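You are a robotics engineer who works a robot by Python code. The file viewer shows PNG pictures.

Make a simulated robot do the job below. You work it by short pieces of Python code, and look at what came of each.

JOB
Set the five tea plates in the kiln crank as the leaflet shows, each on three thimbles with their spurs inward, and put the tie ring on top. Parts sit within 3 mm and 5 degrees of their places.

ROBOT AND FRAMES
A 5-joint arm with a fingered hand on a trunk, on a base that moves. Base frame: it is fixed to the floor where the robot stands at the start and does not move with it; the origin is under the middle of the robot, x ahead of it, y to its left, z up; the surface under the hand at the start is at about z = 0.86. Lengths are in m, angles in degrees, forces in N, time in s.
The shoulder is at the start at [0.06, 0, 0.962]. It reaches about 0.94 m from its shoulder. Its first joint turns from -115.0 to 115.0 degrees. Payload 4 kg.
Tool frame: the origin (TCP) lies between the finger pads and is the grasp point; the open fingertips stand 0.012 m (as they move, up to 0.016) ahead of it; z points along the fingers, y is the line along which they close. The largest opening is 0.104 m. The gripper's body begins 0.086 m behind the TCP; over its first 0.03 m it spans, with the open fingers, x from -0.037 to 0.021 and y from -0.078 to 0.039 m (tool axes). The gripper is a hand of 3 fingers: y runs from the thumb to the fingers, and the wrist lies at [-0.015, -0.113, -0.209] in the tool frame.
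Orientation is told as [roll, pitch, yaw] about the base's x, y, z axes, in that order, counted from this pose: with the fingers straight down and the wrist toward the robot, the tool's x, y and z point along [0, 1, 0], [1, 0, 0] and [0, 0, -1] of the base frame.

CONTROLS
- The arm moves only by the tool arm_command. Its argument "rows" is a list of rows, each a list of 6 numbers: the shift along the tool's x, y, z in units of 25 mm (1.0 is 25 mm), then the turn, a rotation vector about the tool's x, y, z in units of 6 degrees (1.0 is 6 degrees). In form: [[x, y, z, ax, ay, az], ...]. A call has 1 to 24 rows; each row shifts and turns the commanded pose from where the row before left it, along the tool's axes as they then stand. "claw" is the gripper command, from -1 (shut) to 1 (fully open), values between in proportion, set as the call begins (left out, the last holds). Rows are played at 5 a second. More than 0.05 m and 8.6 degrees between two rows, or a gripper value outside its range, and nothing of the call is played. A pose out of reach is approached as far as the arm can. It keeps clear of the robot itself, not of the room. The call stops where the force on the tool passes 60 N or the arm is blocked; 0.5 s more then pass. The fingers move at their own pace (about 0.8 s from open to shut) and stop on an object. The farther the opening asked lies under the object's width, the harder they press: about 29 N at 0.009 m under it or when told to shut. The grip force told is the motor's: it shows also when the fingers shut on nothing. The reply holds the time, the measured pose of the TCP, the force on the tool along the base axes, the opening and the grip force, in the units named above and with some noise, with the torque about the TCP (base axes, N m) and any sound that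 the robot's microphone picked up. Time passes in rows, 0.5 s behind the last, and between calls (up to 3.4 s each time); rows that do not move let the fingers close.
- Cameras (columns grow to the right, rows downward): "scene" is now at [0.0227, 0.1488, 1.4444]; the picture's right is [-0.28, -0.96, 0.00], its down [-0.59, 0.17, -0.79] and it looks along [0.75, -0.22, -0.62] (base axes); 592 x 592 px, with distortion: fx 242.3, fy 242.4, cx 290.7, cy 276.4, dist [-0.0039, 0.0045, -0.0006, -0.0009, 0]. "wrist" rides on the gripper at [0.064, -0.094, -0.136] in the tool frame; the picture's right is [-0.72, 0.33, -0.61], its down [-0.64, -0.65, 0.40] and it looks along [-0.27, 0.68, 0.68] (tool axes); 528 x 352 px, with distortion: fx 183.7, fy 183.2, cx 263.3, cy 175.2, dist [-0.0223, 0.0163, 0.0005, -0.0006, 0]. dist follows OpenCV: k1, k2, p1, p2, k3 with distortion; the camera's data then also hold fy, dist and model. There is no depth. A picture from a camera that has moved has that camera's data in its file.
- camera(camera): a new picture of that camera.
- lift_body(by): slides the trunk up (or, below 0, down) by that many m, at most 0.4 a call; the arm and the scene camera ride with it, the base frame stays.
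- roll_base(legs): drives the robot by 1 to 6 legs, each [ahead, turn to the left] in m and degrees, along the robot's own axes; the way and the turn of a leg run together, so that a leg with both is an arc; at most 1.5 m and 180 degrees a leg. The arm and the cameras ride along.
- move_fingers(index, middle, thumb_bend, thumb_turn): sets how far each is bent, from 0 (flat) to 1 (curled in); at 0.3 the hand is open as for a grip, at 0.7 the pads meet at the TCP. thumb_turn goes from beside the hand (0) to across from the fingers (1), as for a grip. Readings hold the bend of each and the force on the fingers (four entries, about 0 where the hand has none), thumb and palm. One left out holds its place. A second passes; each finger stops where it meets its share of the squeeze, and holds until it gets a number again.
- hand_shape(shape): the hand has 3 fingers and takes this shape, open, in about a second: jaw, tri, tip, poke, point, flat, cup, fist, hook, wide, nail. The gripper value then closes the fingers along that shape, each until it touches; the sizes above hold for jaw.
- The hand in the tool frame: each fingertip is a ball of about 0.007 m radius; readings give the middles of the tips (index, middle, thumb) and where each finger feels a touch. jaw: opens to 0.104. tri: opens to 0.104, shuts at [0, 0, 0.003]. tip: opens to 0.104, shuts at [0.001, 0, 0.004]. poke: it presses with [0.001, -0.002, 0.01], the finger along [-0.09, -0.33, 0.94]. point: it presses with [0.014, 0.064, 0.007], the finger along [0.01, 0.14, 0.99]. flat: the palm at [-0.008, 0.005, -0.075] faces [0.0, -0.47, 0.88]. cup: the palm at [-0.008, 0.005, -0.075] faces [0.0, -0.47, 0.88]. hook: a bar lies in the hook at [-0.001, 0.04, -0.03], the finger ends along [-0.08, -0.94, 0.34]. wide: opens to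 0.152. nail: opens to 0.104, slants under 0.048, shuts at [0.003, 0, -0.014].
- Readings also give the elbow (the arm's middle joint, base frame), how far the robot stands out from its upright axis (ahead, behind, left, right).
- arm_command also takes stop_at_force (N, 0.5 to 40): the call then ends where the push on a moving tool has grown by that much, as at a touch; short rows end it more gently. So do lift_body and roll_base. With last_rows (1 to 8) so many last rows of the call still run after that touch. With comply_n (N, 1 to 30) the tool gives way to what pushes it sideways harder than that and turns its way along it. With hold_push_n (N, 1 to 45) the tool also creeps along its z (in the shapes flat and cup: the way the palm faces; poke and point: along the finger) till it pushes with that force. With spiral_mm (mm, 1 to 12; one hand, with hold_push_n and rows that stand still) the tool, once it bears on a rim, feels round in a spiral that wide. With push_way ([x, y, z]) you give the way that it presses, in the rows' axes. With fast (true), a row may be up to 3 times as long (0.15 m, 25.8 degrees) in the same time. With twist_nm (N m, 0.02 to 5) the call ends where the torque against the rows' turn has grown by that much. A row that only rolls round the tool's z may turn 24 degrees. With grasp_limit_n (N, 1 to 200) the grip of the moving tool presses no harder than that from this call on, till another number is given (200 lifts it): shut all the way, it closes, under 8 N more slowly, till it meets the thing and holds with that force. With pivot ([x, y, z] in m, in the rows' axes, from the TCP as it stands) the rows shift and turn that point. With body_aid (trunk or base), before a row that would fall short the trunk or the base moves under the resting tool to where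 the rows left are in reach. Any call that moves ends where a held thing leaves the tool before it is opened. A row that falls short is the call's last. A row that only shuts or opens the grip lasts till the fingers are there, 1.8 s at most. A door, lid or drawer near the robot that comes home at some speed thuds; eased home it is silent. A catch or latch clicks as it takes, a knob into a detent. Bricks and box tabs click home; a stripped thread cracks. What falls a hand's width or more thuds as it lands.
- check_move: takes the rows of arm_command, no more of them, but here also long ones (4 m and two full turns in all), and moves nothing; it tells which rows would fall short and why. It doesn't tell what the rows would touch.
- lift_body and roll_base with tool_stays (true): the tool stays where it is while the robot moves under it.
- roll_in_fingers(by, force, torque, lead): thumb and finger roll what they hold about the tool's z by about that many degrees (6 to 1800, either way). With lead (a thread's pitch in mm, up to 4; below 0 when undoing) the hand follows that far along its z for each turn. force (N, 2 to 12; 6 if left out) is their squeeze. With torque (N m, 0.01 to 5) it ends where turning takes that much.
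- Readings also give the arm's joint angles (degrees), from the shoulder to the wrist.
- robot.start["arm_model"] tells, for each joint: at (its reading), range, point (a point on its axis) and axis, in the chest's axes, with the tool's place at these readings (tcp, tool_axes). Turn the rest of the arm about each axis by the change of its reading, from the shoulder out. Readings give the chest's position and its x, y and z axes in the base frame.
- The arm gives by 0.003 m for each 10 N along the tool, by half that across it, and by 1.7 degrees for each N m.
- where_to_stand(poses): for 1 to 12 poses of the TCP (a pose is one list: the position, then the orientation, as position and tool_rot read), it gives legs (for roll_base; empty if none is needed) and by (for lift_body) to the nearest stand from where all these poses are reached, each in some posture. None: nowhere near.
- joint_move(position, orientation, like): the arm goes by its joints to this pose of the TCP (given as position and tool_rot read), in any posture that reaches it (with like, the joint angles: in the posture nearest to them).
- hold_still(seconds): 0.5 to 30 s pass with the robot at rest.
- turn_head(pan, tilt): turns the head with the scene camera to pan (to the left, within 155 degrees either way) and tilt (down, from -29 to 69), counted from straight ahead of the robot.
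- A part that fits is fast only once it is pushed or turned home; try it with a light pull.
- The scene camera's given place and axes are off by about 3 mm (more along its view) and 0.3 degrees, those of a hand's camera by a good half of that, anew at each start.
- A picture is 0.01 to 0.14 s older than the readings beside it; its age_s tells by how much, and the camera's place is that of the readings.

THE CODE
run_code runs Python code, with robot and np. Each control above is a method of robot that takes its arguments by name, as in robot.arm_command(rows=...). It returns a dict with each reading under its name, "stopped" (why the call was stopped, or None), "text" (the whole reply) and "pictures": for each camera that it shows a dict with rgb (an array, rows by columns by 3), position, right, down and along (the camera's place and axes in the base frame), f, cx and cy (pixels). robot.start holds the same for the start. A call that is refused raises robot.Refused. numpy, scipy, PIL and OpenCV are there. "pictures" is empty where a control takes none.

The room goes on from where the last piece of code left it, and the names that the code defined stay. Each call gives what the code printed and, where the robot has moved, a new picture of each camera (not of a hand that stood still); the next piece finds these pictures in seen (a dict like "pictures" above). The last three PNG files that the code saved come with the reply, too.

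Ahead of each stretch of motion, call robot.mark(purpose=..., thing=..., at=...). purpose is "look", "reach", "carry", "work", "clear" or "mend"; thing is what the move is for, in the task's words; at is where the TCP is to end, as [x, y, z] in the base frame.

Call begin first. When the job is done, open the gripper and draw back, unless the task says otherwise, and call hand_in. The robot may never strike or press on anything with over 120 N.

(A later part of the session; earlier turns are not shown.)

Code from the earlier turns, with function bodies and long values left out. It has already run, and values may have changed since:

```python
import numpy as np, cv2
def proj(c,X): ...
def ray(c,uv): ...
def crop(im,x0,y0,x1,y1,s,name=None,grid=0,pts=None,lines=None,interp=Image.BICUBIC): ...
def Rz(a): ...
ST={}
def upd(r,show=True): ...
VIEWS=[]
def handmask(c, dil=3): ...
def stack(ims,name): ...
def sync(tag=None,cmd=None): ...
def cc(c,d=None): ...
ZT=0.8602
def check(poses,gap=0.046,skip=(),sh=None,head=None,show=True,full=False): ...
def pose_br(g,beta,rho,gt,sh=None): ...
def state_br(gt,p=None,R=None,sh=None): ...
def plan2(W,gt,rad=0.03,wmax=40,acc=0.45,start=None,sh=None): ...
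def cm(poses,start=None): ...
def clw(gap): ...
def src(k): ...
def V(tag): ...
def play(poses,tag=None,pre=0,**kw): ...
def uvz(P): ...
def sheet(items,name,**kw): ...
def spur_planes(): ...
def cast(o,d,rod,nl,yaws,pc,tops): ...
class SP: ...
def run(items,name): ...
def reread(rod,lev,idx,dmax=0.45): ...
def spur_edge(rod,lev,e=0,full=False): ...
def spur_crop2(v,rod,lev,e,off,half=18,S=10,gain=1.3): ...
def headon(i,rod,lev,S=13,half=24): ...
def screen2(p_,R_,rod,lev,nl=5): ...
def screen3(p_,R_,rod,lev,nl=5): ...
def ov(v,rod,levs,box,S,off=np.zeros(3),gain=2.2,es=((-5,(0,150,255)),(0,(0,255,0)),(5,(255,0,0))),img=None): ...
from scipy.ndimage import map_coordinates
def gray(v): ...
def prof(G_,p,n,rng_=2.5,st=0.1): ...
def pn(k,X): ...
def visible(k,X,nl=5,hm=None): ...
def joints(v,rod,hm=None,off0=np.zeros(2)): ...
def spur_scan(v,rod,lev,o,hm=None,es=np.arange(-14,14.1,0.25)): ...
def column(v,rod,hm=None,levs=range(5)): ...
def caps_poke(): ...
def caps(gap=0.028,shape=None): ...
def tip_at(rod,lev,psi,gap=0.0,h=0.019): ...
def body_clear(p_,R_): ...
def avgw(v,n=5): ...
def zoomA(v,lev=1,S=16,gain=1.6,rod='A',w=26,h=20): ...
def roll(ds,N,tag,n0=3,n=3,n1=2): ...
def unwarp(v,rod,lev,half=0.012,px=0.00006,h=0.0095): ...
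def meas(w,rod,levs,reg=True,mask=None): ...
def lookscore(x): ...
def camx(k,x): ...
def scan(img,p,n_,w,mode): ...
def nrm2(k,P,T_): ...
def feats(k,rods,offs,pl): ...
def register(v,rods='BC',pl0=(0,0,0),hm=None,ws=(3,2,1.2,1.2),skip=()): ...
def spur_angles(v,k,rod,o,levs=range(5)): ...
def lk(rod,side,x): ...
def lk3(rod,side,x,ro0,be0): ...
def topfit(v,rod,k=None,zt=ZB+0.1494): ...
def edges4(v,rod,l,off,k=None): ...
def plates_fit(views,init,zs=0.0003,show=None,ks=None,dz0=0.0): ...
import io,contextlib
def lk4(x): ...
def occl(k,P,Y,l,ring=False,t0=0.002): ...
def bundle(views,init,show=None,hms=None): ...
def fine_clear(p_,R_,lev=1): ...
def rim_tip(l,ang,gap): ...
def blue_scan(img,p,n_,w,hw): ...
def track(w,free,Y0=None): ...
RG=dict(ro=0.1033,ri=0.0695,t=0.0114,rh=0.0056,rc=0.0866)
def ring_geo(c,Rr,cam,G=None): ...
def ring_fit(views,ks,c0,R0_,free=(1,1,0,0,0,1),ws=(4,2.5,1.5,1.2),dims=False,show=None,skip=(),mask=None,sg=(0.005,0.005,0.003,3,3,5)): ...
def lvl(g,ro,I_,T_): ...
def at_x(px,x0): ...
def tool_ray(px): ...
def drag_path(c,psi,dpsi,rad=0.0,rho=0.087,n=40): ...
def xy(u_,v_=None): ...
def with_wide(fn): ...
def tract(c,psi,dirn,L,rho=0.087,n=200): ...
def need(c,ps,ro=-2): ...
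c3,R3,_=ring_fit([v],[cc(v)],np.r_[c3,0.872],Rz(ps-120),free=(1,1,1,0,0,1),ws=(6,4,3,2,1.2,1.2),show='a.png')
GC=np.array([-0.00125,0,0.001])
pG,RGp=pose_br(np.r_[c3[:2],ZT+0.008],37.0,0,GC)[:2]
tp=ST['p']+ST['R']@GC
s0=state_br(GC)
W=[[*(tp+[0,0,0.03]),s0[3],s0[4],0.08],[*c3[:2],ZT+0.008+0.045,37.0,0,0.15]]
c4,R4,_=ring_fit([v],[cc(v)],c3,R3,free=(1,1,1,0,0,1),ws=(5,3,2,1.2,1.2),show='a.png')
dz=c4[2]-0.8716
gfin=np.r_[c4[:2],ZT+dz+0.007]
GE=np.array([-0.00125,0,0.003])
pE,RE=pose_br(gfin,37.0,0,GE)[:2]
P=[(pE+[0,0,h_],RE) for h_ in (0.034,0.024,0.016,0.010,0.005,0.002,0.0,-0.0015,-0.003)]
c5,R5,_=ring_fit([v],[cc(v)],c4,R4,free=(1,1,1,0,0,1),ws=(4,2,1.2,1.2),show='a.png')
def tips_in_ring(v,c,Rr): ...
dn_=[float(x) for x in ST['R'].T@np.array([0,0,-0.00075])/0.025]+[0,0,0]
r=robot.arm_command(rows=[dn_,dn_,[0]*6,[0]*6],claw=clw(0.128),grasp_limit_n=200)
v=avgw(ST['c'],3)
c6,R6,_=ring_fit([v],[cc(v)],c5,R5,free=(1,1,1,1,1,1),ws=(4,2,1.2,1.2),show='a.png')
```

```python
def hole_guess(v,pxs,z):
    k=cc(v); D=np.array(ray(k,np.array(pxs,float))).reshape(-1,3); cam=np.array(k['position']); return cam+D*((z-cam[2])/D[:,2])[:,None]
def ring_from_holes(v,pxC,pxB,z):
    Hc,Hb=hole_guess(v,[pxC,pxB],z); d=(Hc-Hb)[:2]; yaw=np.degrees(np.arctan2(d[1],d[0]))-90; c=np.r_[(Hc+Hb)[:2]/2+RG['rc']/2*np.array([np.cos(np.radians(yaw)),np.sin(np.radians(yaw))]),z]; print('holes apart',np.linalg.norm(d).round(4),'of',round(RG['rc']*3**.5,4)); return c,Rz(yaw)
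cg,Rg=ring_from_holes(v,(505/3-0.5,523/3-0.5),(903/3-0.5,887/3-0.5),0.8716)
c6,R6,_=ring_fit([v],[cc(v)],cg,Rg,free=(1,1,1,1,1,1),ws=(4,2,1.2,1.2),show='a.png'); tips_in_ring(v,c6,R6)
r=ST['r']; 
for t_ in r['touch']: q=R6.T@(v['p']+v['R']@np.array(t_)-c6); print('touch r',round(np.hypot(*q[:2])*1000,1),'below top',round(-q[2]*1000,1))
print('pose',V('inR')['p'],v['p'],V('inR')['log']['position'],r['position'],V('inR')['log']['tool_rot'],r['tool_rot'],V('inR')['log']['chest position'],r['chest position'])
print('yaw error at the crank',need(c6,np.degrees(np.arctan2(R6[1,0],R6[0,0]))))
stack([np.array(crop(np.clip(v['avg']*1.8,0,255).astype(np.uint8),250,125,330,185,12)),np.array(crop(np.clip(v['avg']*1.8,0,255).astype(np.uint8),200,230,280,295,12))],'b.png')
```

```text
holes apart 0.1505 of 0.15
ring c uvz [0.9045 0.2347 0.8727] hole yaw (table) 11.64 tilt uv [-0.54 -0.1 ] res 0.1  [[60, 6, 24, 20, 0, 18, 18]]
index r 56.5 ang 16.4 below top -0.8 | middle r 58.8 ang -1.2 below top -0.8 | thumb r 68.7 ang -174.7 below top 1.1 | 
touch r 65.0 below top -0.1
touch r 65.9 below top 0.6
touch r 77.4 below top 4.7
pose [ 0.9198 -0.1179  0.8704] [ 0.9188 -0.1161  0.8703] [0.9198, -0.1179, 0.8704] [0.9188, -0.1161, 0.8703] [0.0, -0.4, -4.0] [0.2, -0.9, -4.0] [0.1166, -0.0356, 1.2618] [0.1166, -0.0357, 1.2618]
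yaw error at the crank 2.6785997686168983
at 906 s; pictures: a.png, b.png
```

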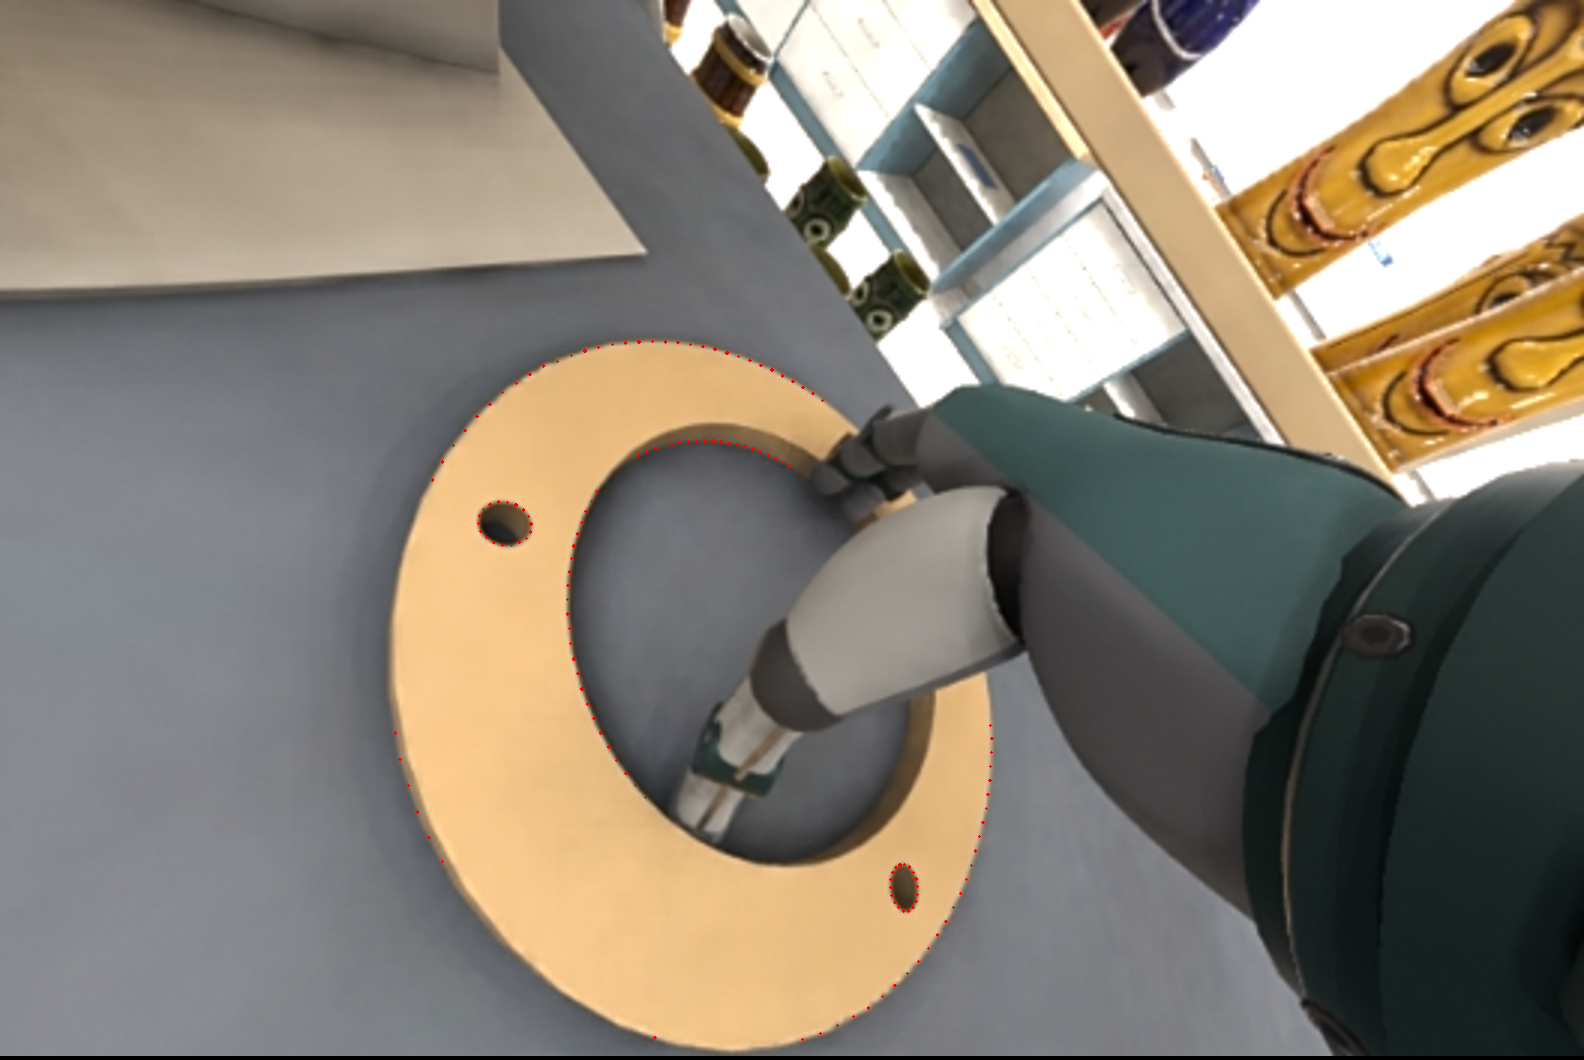

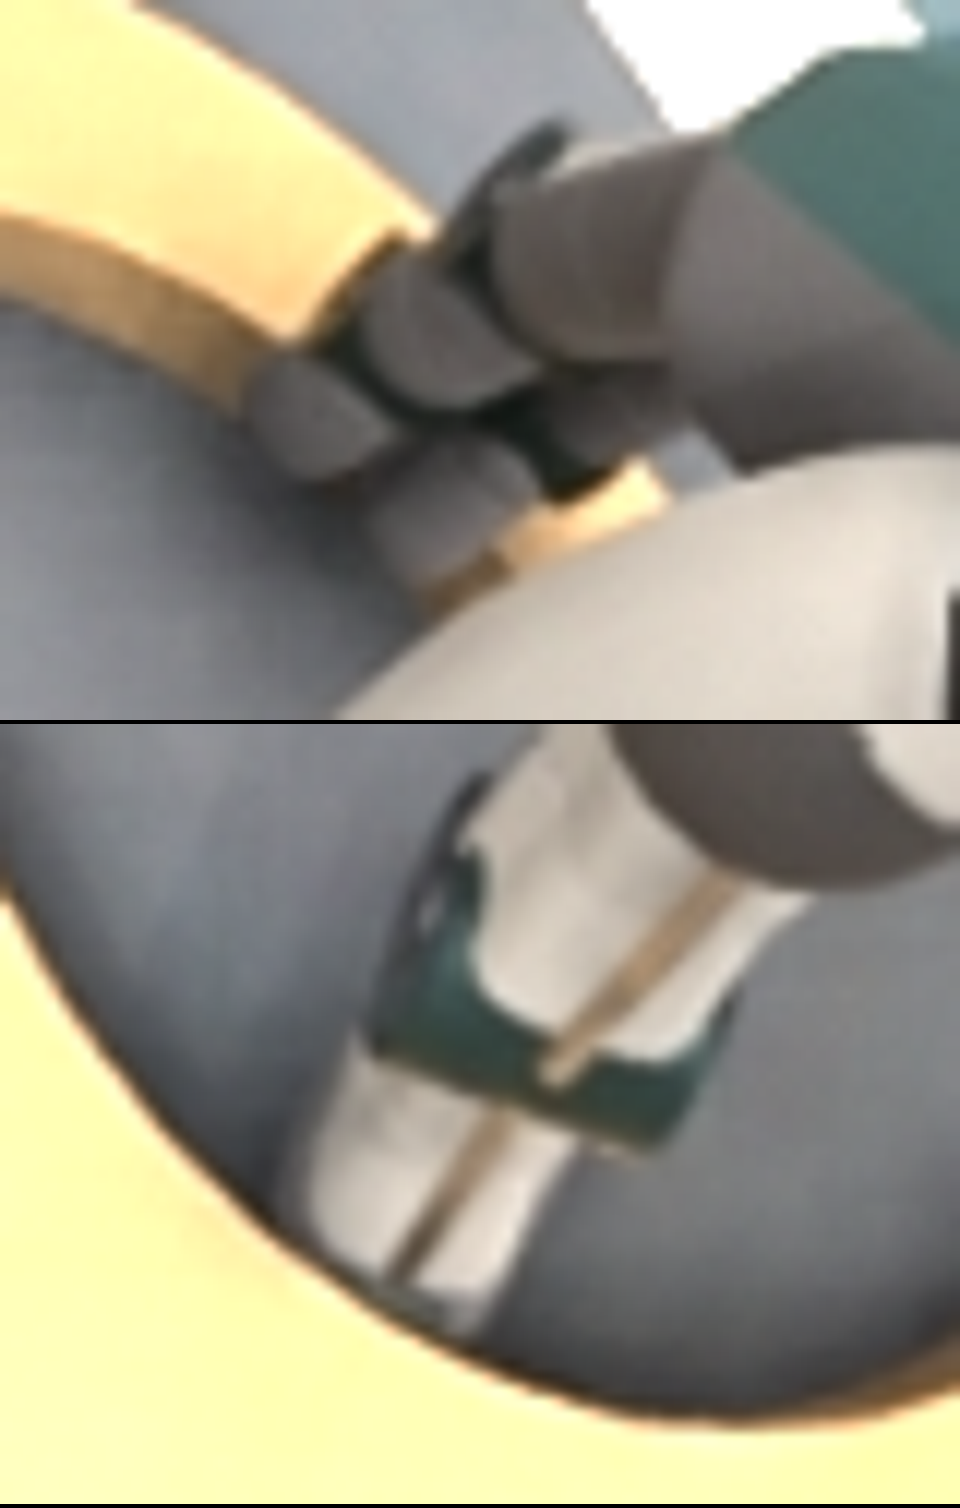

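```python
r2=robot.camera(camera='wrist'); print(r2['text'][:900])
```

```text
taken
at 908 s; pictures: none, as the robot has not moved
```

```python
r=robot.hold_still(seconds=0.5); upd(r,False); sync('gripR2'); print(r['t'],'F',r.get('mean force'),'gap',r['finger_gap'],r['grip_force'],r['fingertips'],r['bend'],r['finger forces'],r.get('touch'))
w=ST['c']; w['hm']=handmask(w,3); c7,R7,_=ring_fit([w],[cc(w)],c6,R6,free=(1,1,1,1,1,1),ws=(4,2,1.2,1.2)); tips_in_ring(w,c7,R7)
pts=list(proj(cc(w),w['p']+np.array(r['fingertips'])@w['R'].T))
stack([np.array(crop(np.clip(w['rgb']*1.5,0,255),180,110,350,310,7,pts=pts))],'a.png')
```

```text
910.4 F [-0.77, -0.27, 1.07] gap 0.1123 0.0 [[0.0068, 0.0686, -0.0033], [-0.0121, 0.0732, -0.0044], [-0.003, -0.0553, 0.0006]] [0.24, 0.23, 0.32, 0.86] [19.6, 7.8, 0.0, 0.0, 27.2, 0.1] [[0.0102, 0.0761, 0.0014], [-0.0138, 0.0775, -0.0014], [-0.0031, -0.0629, 0.0039]]
ring c uvz [0.9027 0.2356 0.8723] hole yaw (table) 11.53 tilt uv [ 0.43 -0.01] res 0.1  [[57, 9, 25, 18, 0, 18, 18]]
index r 62.5 ang 15.6 below top -3.3 | middle r 66.9 ang -1.2 below top -4.5 | thumb r 62.1 ang -173.4 below top 4.1 |
at 913 s; pictures: scene, wrist, a.png
```

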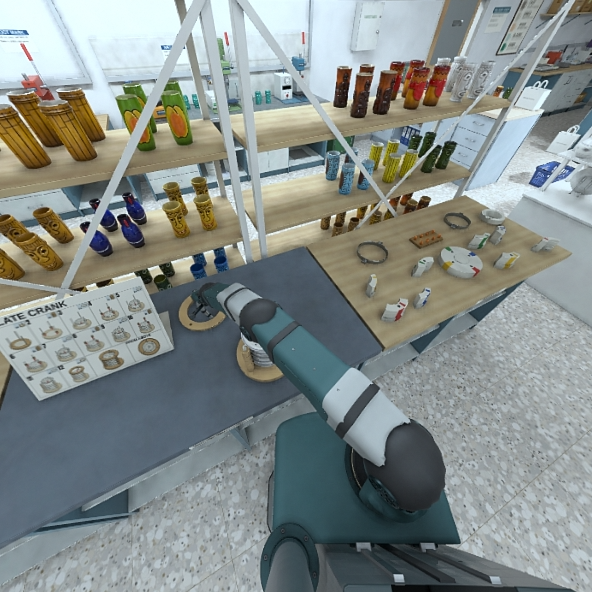

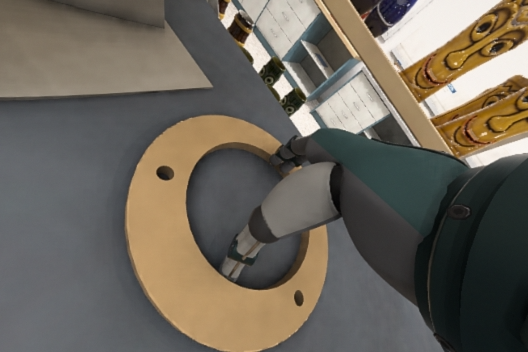

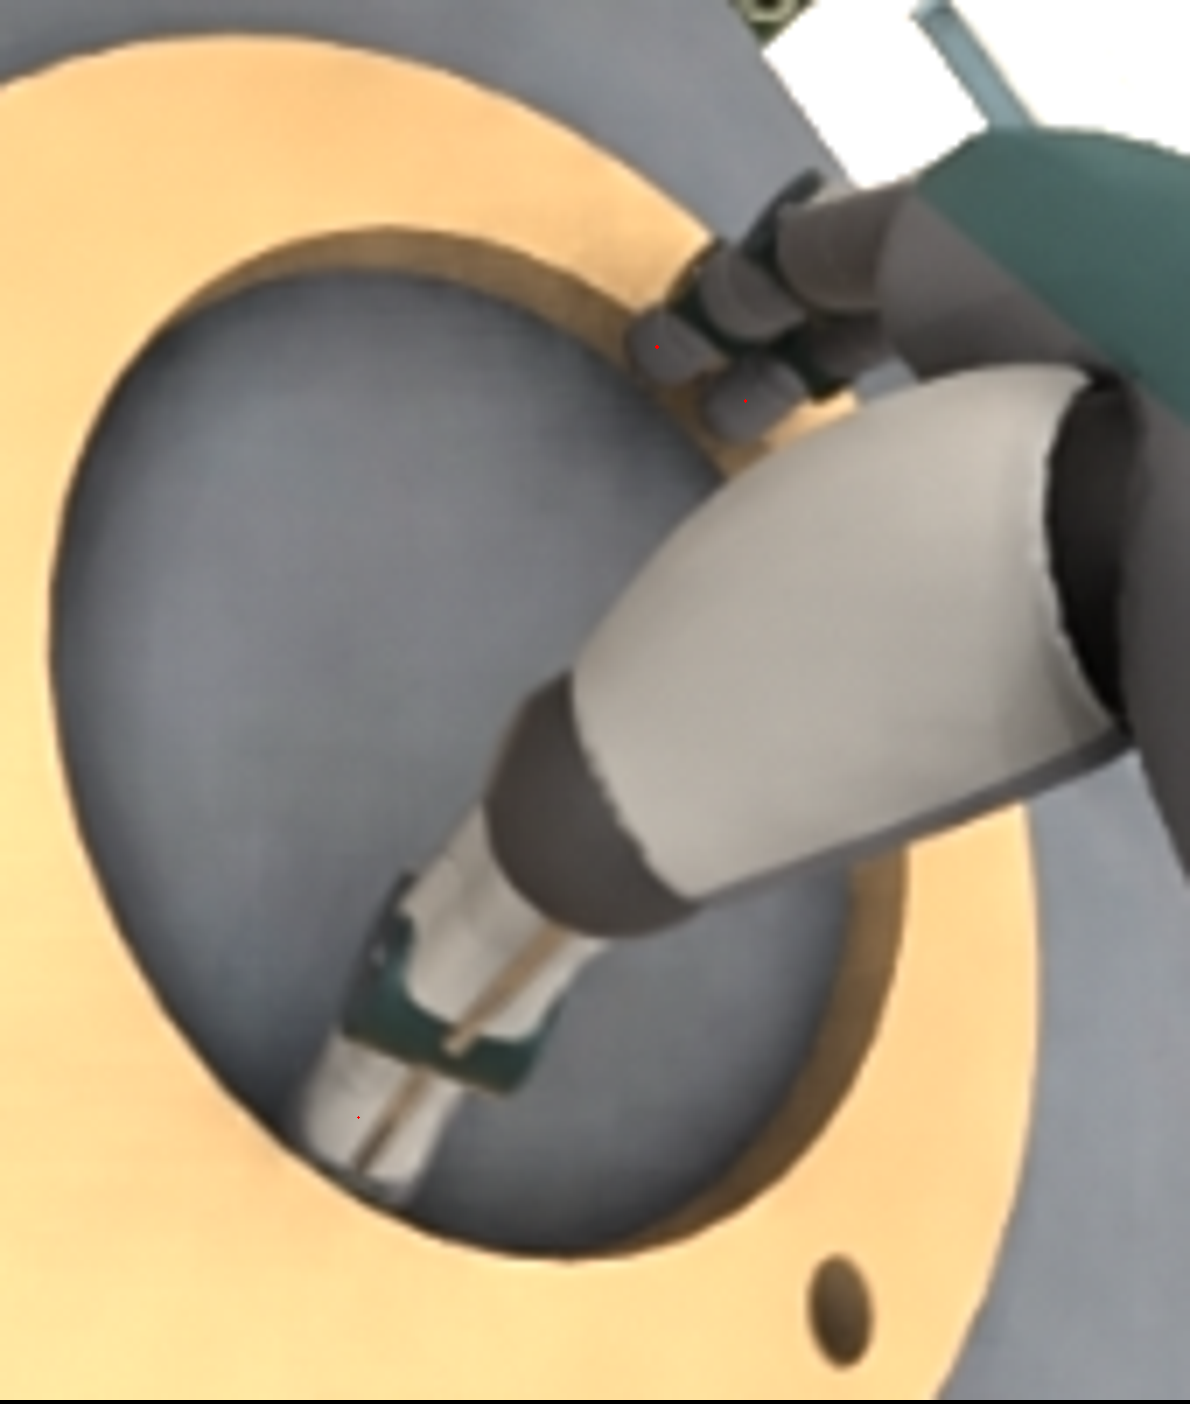

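```python
robot.mark(purpose='mend',thing='tie ring: seat the fingertips deeper',at=[float(x) for x in ST['p']])
def fing(tag,**kw):
    r=robot.move_fingers(**kw); upd(r,False); sync(tag); ST['ptips']=np.array(r['fingertips'])
    print(r['t'],r['stopped'],'F',r['wrist_force'],'gap',r['finger_gap'],r['fingertips'],r['bend'],r['finger forces'],r.get('touch')); return r
def ringnow(c,Rr,show=None,free=(1,1,1,1,1,1),ws=(6,4,2,1.2,1.2)):
    w=ST['c']; w['hm']=handmask(w,2); c,Rr,_=ring_fit([w],[cc(w)],c,Rr,free=free,ws=ws,show=show); tips_in_ring(w,c,Rr); return c,Rr
r=fing('relaxR',index=0.28,middle=0.28,thumb_bend=0.38,thumb_turn=1.0)
c7,R7=ringnow(c7,R7,'a.png')
```

```text
914.9 None F [0.1, 1.3, 3.8] gap 0.0988 [[0.0063, 0.0593, 0.0014], [-0.0113, 0.0629, 0.006], [-0.0055, -0.0532, 0.0018]] [0.29, 0.27, 0.38, 0.99] [0.0, 4.3, 0.0, 0.0, 0.0, 0.0] [None, [-0.0095, 0.0679, 0.0139], None]
ring c uvz [0.8972 0.2354 0.8724] hole yaw (table) 11.47 tilt uv [0.1  0.02] res 0.1  [[57, 0, 33, 12, 0, 18, 18]]
index r 58.3 ang 15.5 below top 0.9 | middle r 61.9 ang -1.3 below top 5.4 | thumb r 54.9 ang -170.3 below top 2.9 |
at 915 s; pictures: scene, wrist, a.png
```

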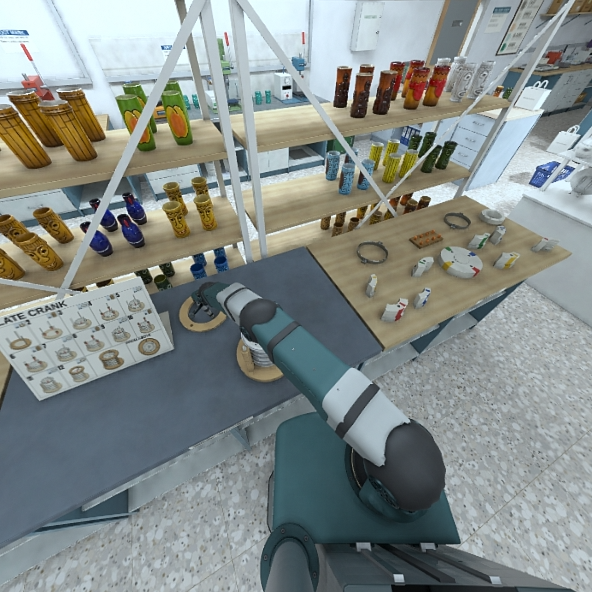

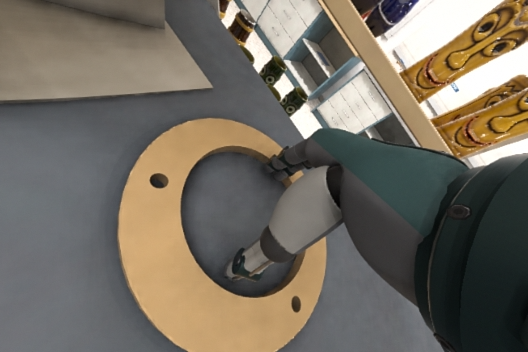

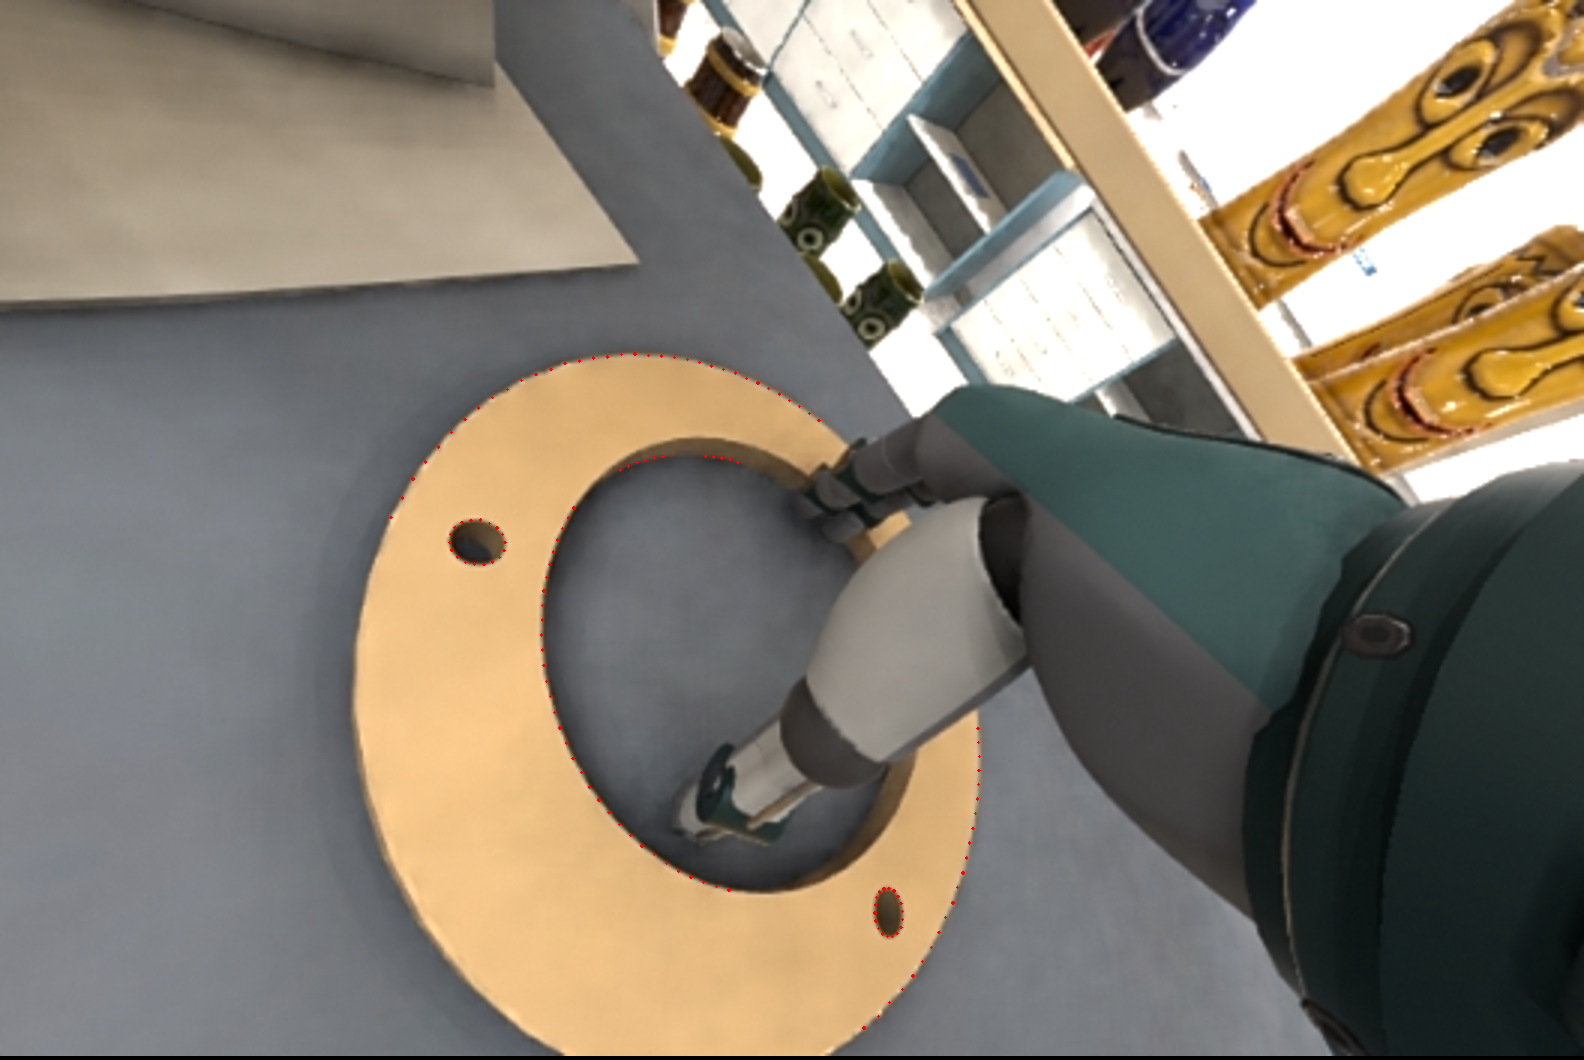

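```python
r=fing('setR',index=0.325,middle=0.33)
GF=np.array([-0.0025,0.057,0.0035]); s0=state_br(GF); print(s0,uvz(s0[:3]))
P=plan2([[*s0[:3],s0[3]+1.6,s0[4]-2.0,0.02]],GF,wmax=8); print(len(P))
r=play(P,'tiltR'); print(r['fingertips'],r['finger forces'],r.get('touch'))
c7,R7=ringnow(c7,R7,'a.png')
```

```text
915.8 None F [2.3, -1.1, 4.3] gap 0.0941 [[0.0064, 0.0558, 0.0038], [-0.0113, 0.059, 0.0048], [-0.0055, -0.0532, 0.0018]] [0.32, 0.3, 0.38, 0.99] [0.0, 3.9, 0.0, 0.1, 0.0, 0.0] [None, [-0.0101, 0.0631, 0.0127], None]
[ 0.9764 -0.1235  0.8695 37.7815 -0.0691] [0.9516 0.2513 0.8695]
3
t 916.9 F [-1.8, 0.7, 6.5] gap 0.0911 3.2  {'stops so far': 1}
  err mm [-1.4  0.4 -0.2] deg [0.04 0.9  0.04]
[[0.0064, 0.0558, 0.0038], [-0.0107, 0.0564, 0.0047], [-0.006, -0.0482, 0.0026]] [0.0, 1.4, 0.0, 0.0, 5.6, 0.1] [None, [-0.0053, 0.0583, 0.0133], [-0.0034, -0.0564, 0.0103]]
ring c uvz [0.898  0.235  0.8716] hole yaw (table) 11.47 tilt uv [0.19 0.06] res 0.11  [[57, 3, 35, 15, 0, 18, 18]]
index r 53.8 ang 15.6 below top 2.9 | middle r 55.0 ang -2.5 below top 3.4 | thumb r 50.9 ang -165.4 below top 4.4 |
at 917 s; pictures: scene, wrist, a.png
```

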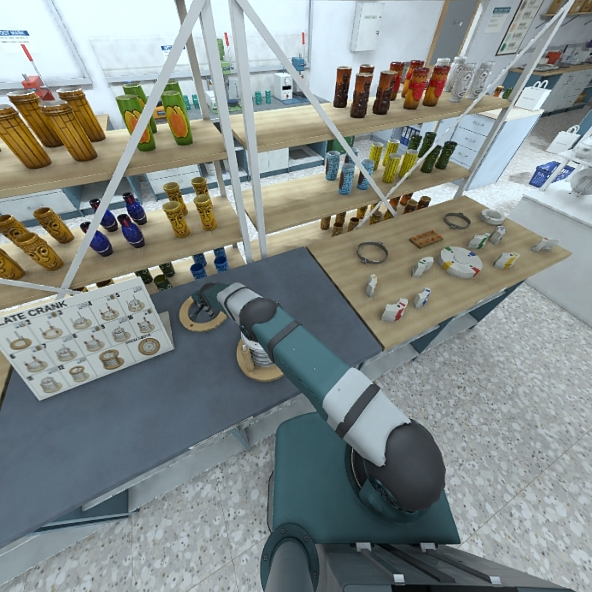

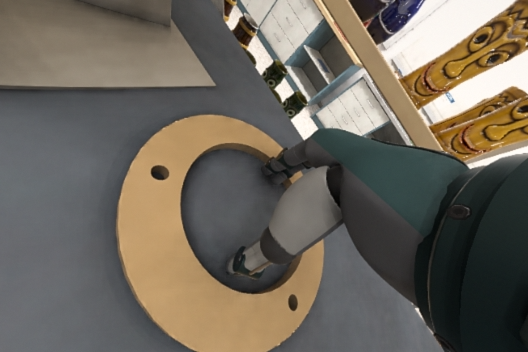

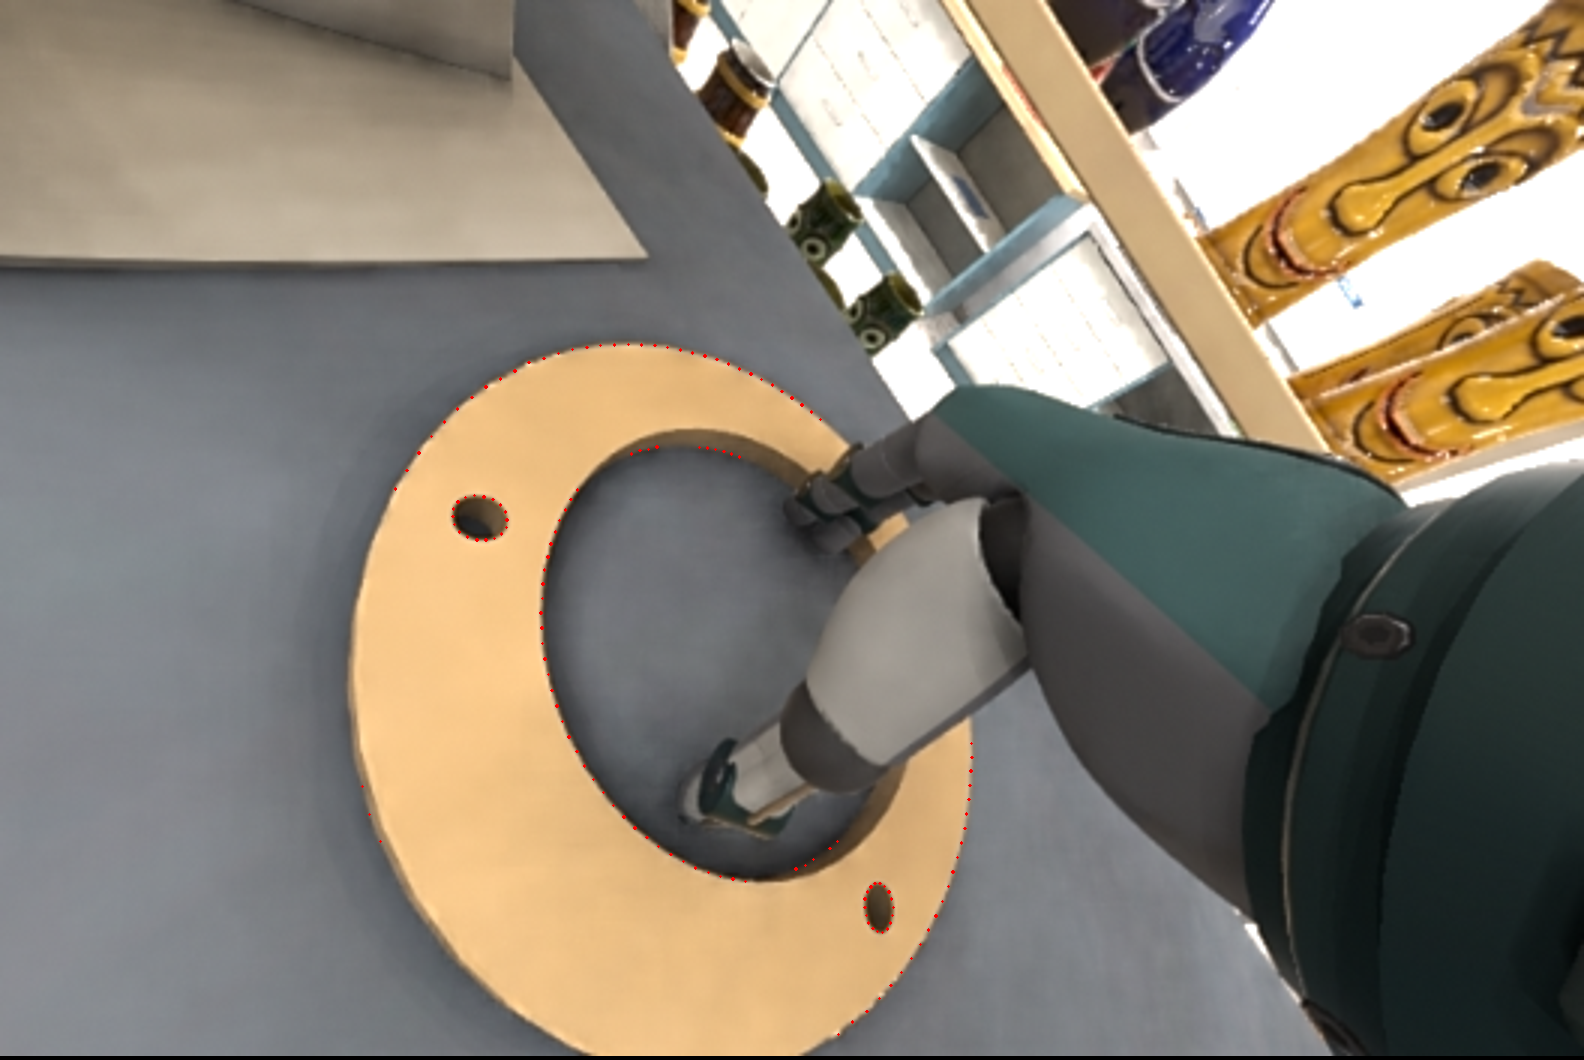

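```python
robot.mark(purpose='reach',thing='tie ring',at=[float(x) for x in ST['p']])
r=fing('gripR3',thumb_bend=0.08)
c7,R7=ringnow(c7-np.r_[xy(0.005,0.002),0],R7,'a.png',ws=(8,5,3,2,1.2,1.2))
```

```text
918.2 None F [0.7, -0.8, 5.1] gap 0.1081 [[0.0053, 0.0522, 0.0053], [-0.0116, 0.053, 0.006], [-0.0151, -0.0692, -0.0054]] [0.34, 0.34, 0.13, 1.0] [2.9, 6.9, 0.0, 0.0, 6.7, 0.0] [[0.0083, 0.0591, 0.008], [-0.0084, 0.0597, 0.0061], [-0.0116, -0.0783, -0.0027]]
ring c uvz [0.8898 0.2264 0.8714] hole yaw (table) 7.61 tilt uv [0.05 0.08] res 0.1  [[53, 0, 31, 12, 0, 3, 3]]
index r 62.7 ang 21.2 below top 4.3 | middle r 63.2 ang 5.7 below top 4.6 | thumb r 60.7 ang -158.2 below top -1.4 |
at 918 s; pictures: scene, wrist, a.png
```

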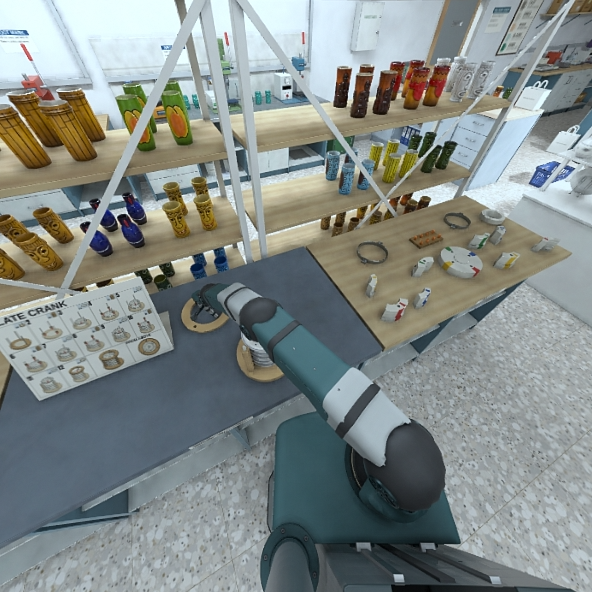

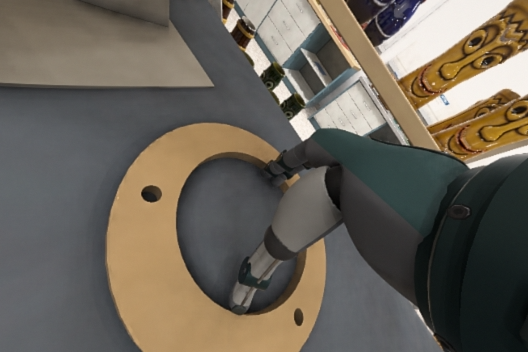

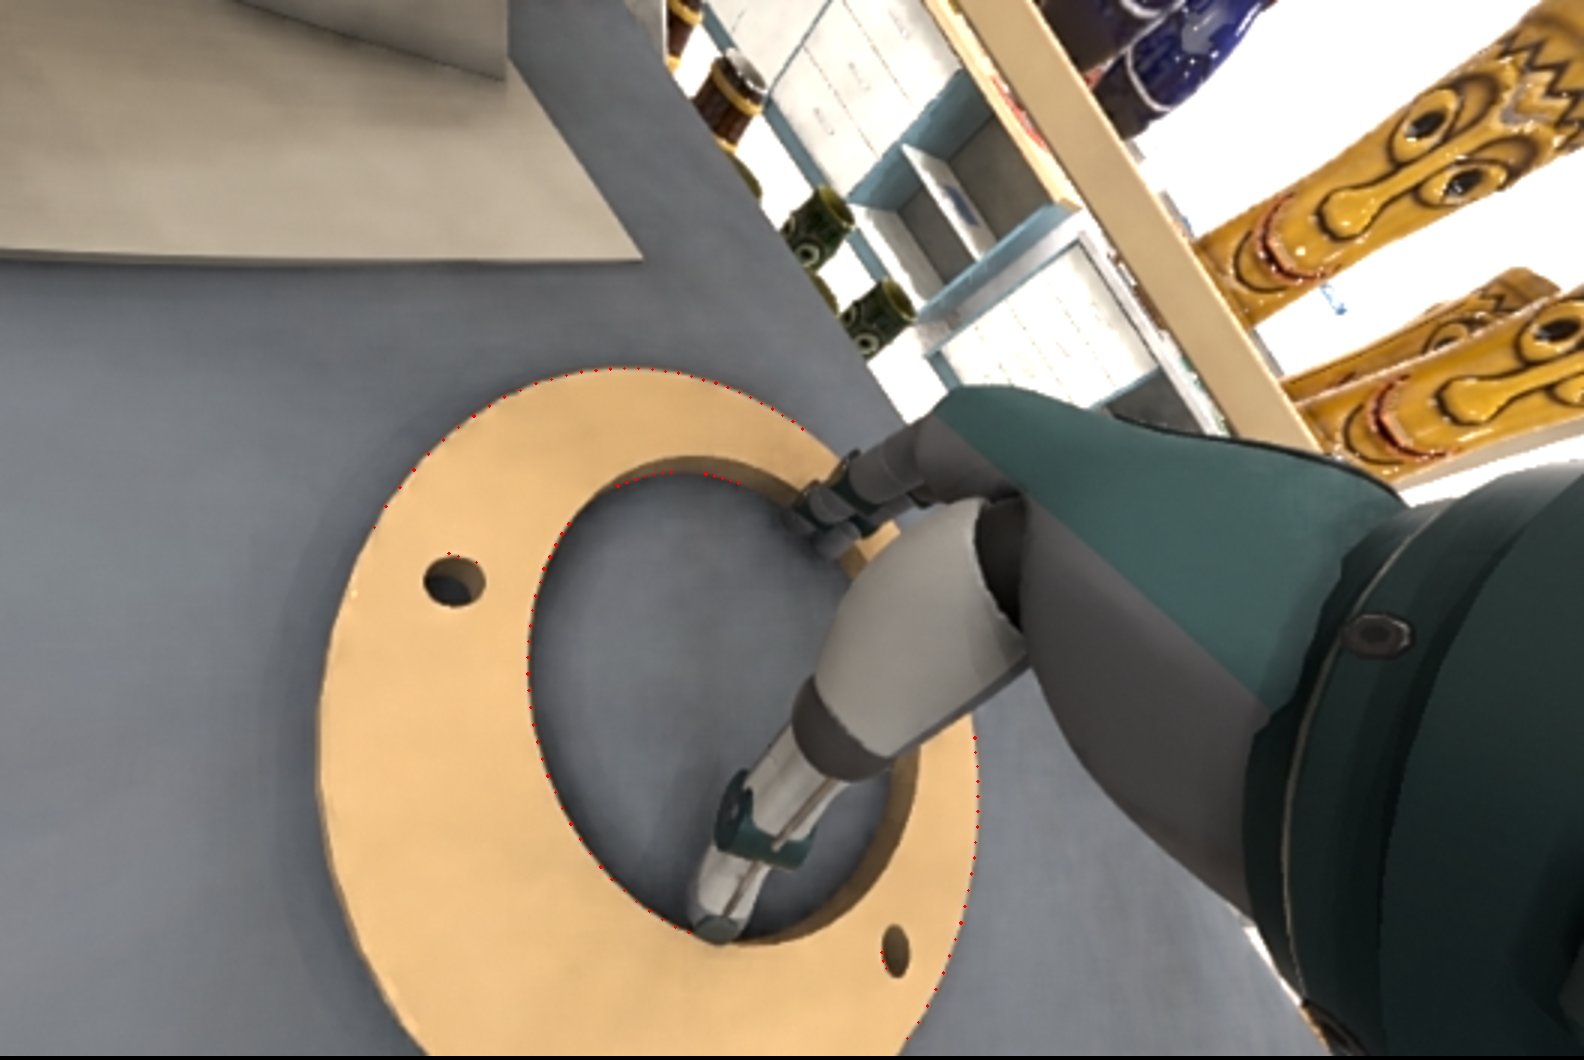

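```python
w=ST['c']; cg,Rg=ring_from_holes(w,(454/3-0.5,581/3-0.5),(896/3-0.5,950/3-0.5),0.8716)
c7,R7=ringnow(cg,Rg); r=ST['r']
def touches(c,Rr):
    w=ST['c']
    for nm,t_ in zip(('index','middle','thumb'),ST['r'].get('touch') or []):
        if t_ is not None: q=Rr.T@(w['p']+w['R']@np.array(t_)-c); print(nm,'touch r',round(np.hypot(*q[:2])*1000,1),'below top',round(-q[2]*1000,1),end=' | ')
    print()
touches(c7,R7); print('yaw error at the crank',need(c7,np.degrees(np.arctan2(R7[1,0],R7[0,0]))),state_br(GF))
for w in VIEWS:
    lg=w.get('log')
    if isinstance(lg,dict) and lg.get('shape')=='fingers' and lg['bend'][2]<0.3: print(w['tag'],lg['bend'][2:],lg['fingertips'][2],lg['finger forces'][4])
```

```text
holes apart 0.1505 of 0.15
ring c uvz [0.8898 0.2264 0.8715] hole yaw (table) 14.79 tilt uv [0.14 0.09] res 0.1  [[53, 0, 31, 14, 0, 18, 18]]
index r 62.8 ang 14.0 below top 4.3 | middle r 63.2 ang -1.5 below top 4.6 | thumb r 60.7 ang -165.4 below top -1.2 | 
index touch r 70.2 below top 6.8 | middle touch r 69.6 below top 4.5 | thumb touch r 69.1 below top 2.0 | 
yaw error at the crank 6.214471794605984 [ 0.976  -0.1241  0.8685 39.4384 -2.0476]
gripP4b [0.17, 1.0] [-0.0095, -0.0683, -0.0027] 14.6
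thumbopen [0.19, 1.0] [-0.0074, -0.0712, -0.0035] 0.0
atP4c [0.14, 0.92] [0.0102, -0.0744, -0.0045] 0.1
P4c3a [0.22, 0.95] [0.005, -0.0624, 0.0017] 5.1
P4c3b [0.22, 0.94] [0.0073, -0.0624, 0.0003] 5.2
P4c3c [0.16, 1.0] [0.0035, -0.0622, 0.0002] 7.4
P4l3 [0.19, 1.0] [0.0031, -0.061, 0.0009] 4.3
P4l3 [0.19, 1.0] [0.0031, -0.061, 0.0009] 4.3
P4edge [0.2, 0.98] [0.0031, -0.061, 0.0009] 6.2
spanP3 [0.17, 1.0] [0.0045, -0.0694, -0.0032] 0.1
edgeP3 [0.22, 1.0] [0.0003, -0.0612, 0.0013] 3.6
spanP2 [0.17, 1.0] [0.0054, -0.0678, -0.0038] 0.3
edgeP2 [0.27, 0.94] [0.0053, -0.0654, -0.0005] 1.5
spanP1 [0.21, 0.99] [0.0067, -0.0685, -0.002] 0.9
edgeP1 [0.18, 1.0] [0.0018, -0.0642, -0.0008] 2.3
spanP5 [0.12, 1.0] [0.0053, -0.0706, -0.004] 0.1
edgeP5 [0.21, 0.96] [0.0069, -0.0641, -0.0001] 2.2
edgeP5b [0.22, 0.96] [0.0076, -0.0642, -0.0003] 1.3
gripR3 [0.13, 1.0] [-0.0151, -0.0692, -0.0054] 6.7
at 918 s; pictures: none, as the robot has not moved
```

```python
robot.mark(purpose='mend',thing='tie ring: turn it back and seat the thumb deeper',at=[float(x) for x in ST['p']])
def ringfind(c,Rr,show=None,yaws=(0,-3,3,-6,6),dcs=((0,0),)):
    w=ST['c']; w['hm']=handmask(w,2); k=cc(w); best=None; g_=w['rgb'].astype(float).mean(2)
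    with contextlib.redirect_stdout(io.StringIO()):
        c,Rr,_=ring_fit([w],[k],c,Rr,free=(1,1,1,1,1,0),ws=(12,8,5,3,2),skip=('h0','h1','h2'))
    def dark(y):
        R_=Rr@Rz(y); s=0
        for j in (1,2):
            h=RG['rc']*np.array([np.cos(j*2*np.pi/3),np.sin(j*2*np.pi/3),0]); a=np.radians(np.arange(0,360,30)); e=np.c_[np.cos(a),np.sin(a),0*a]
            gi,go=[map_coordinates(g_,proj(k,c+(h+r_*e)@R_.T)[:,::-1].T,order=1,mode='nearest').mean() for r_ in (0.004,0.0075)]; s+=abs(go-gi)
        return s
    y=max(np.arange(-10,10.1,0.5),key=dark); c,Rr=ringnow(c,Rr@Rz(y),show,ws=(2.5,1.5,1.2)); touches(c,Rr); return c,Rr
r=fing('turnT',thumb_turn=0.945)
c7,R7=ringfind(c7+np.r_[xy(0,0.005),0],R7@Rz(-4),'a.png'); print('yaw error at the crank',need(c7,np.degrees(np.arctan2(R7[1,0],R7[0,0]))))
```

```text
919.1 None F [-1.3, -1.2, 4.6] gap 0.1095 [[0.0071, 0.0548, 0.0042], [-0.0105, 0.0544, 0.0059], [0.0046, -0.07, -0.0037]] [0.32, 0.33, 0.04, 0.97] [2.8, 5.7, 0.0, 0.1, 4.4, 0.1] [[0.0115, 0.0608, 0.0074], [-0.0078, 0.0571, 0.0123], [0.0083, -0.0789, -0.0015]]
ring c uvz [0.8896 0.2295 0.8718] hole yaw (table) 12.99 tilt uv [0.11 0.06] res 0.1  [[55, 0, 25, 12, 0, 18, 18]]
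index r 63.3 ang 14.4 below top 3.3 | middle r 63.1 ang -1.6 below top 4.6 | thumb r 62.6 ang -178.8 below top 0.9 | 
index touch r 70.0 below top 6.4 | middle touch r 65.7 below top 11.0 | thumb touch r 71.7 below top 3.6 | 
yaw error at the crank 4.201400080567055
at 919 s; pictures: scene, wrist, a.png
```

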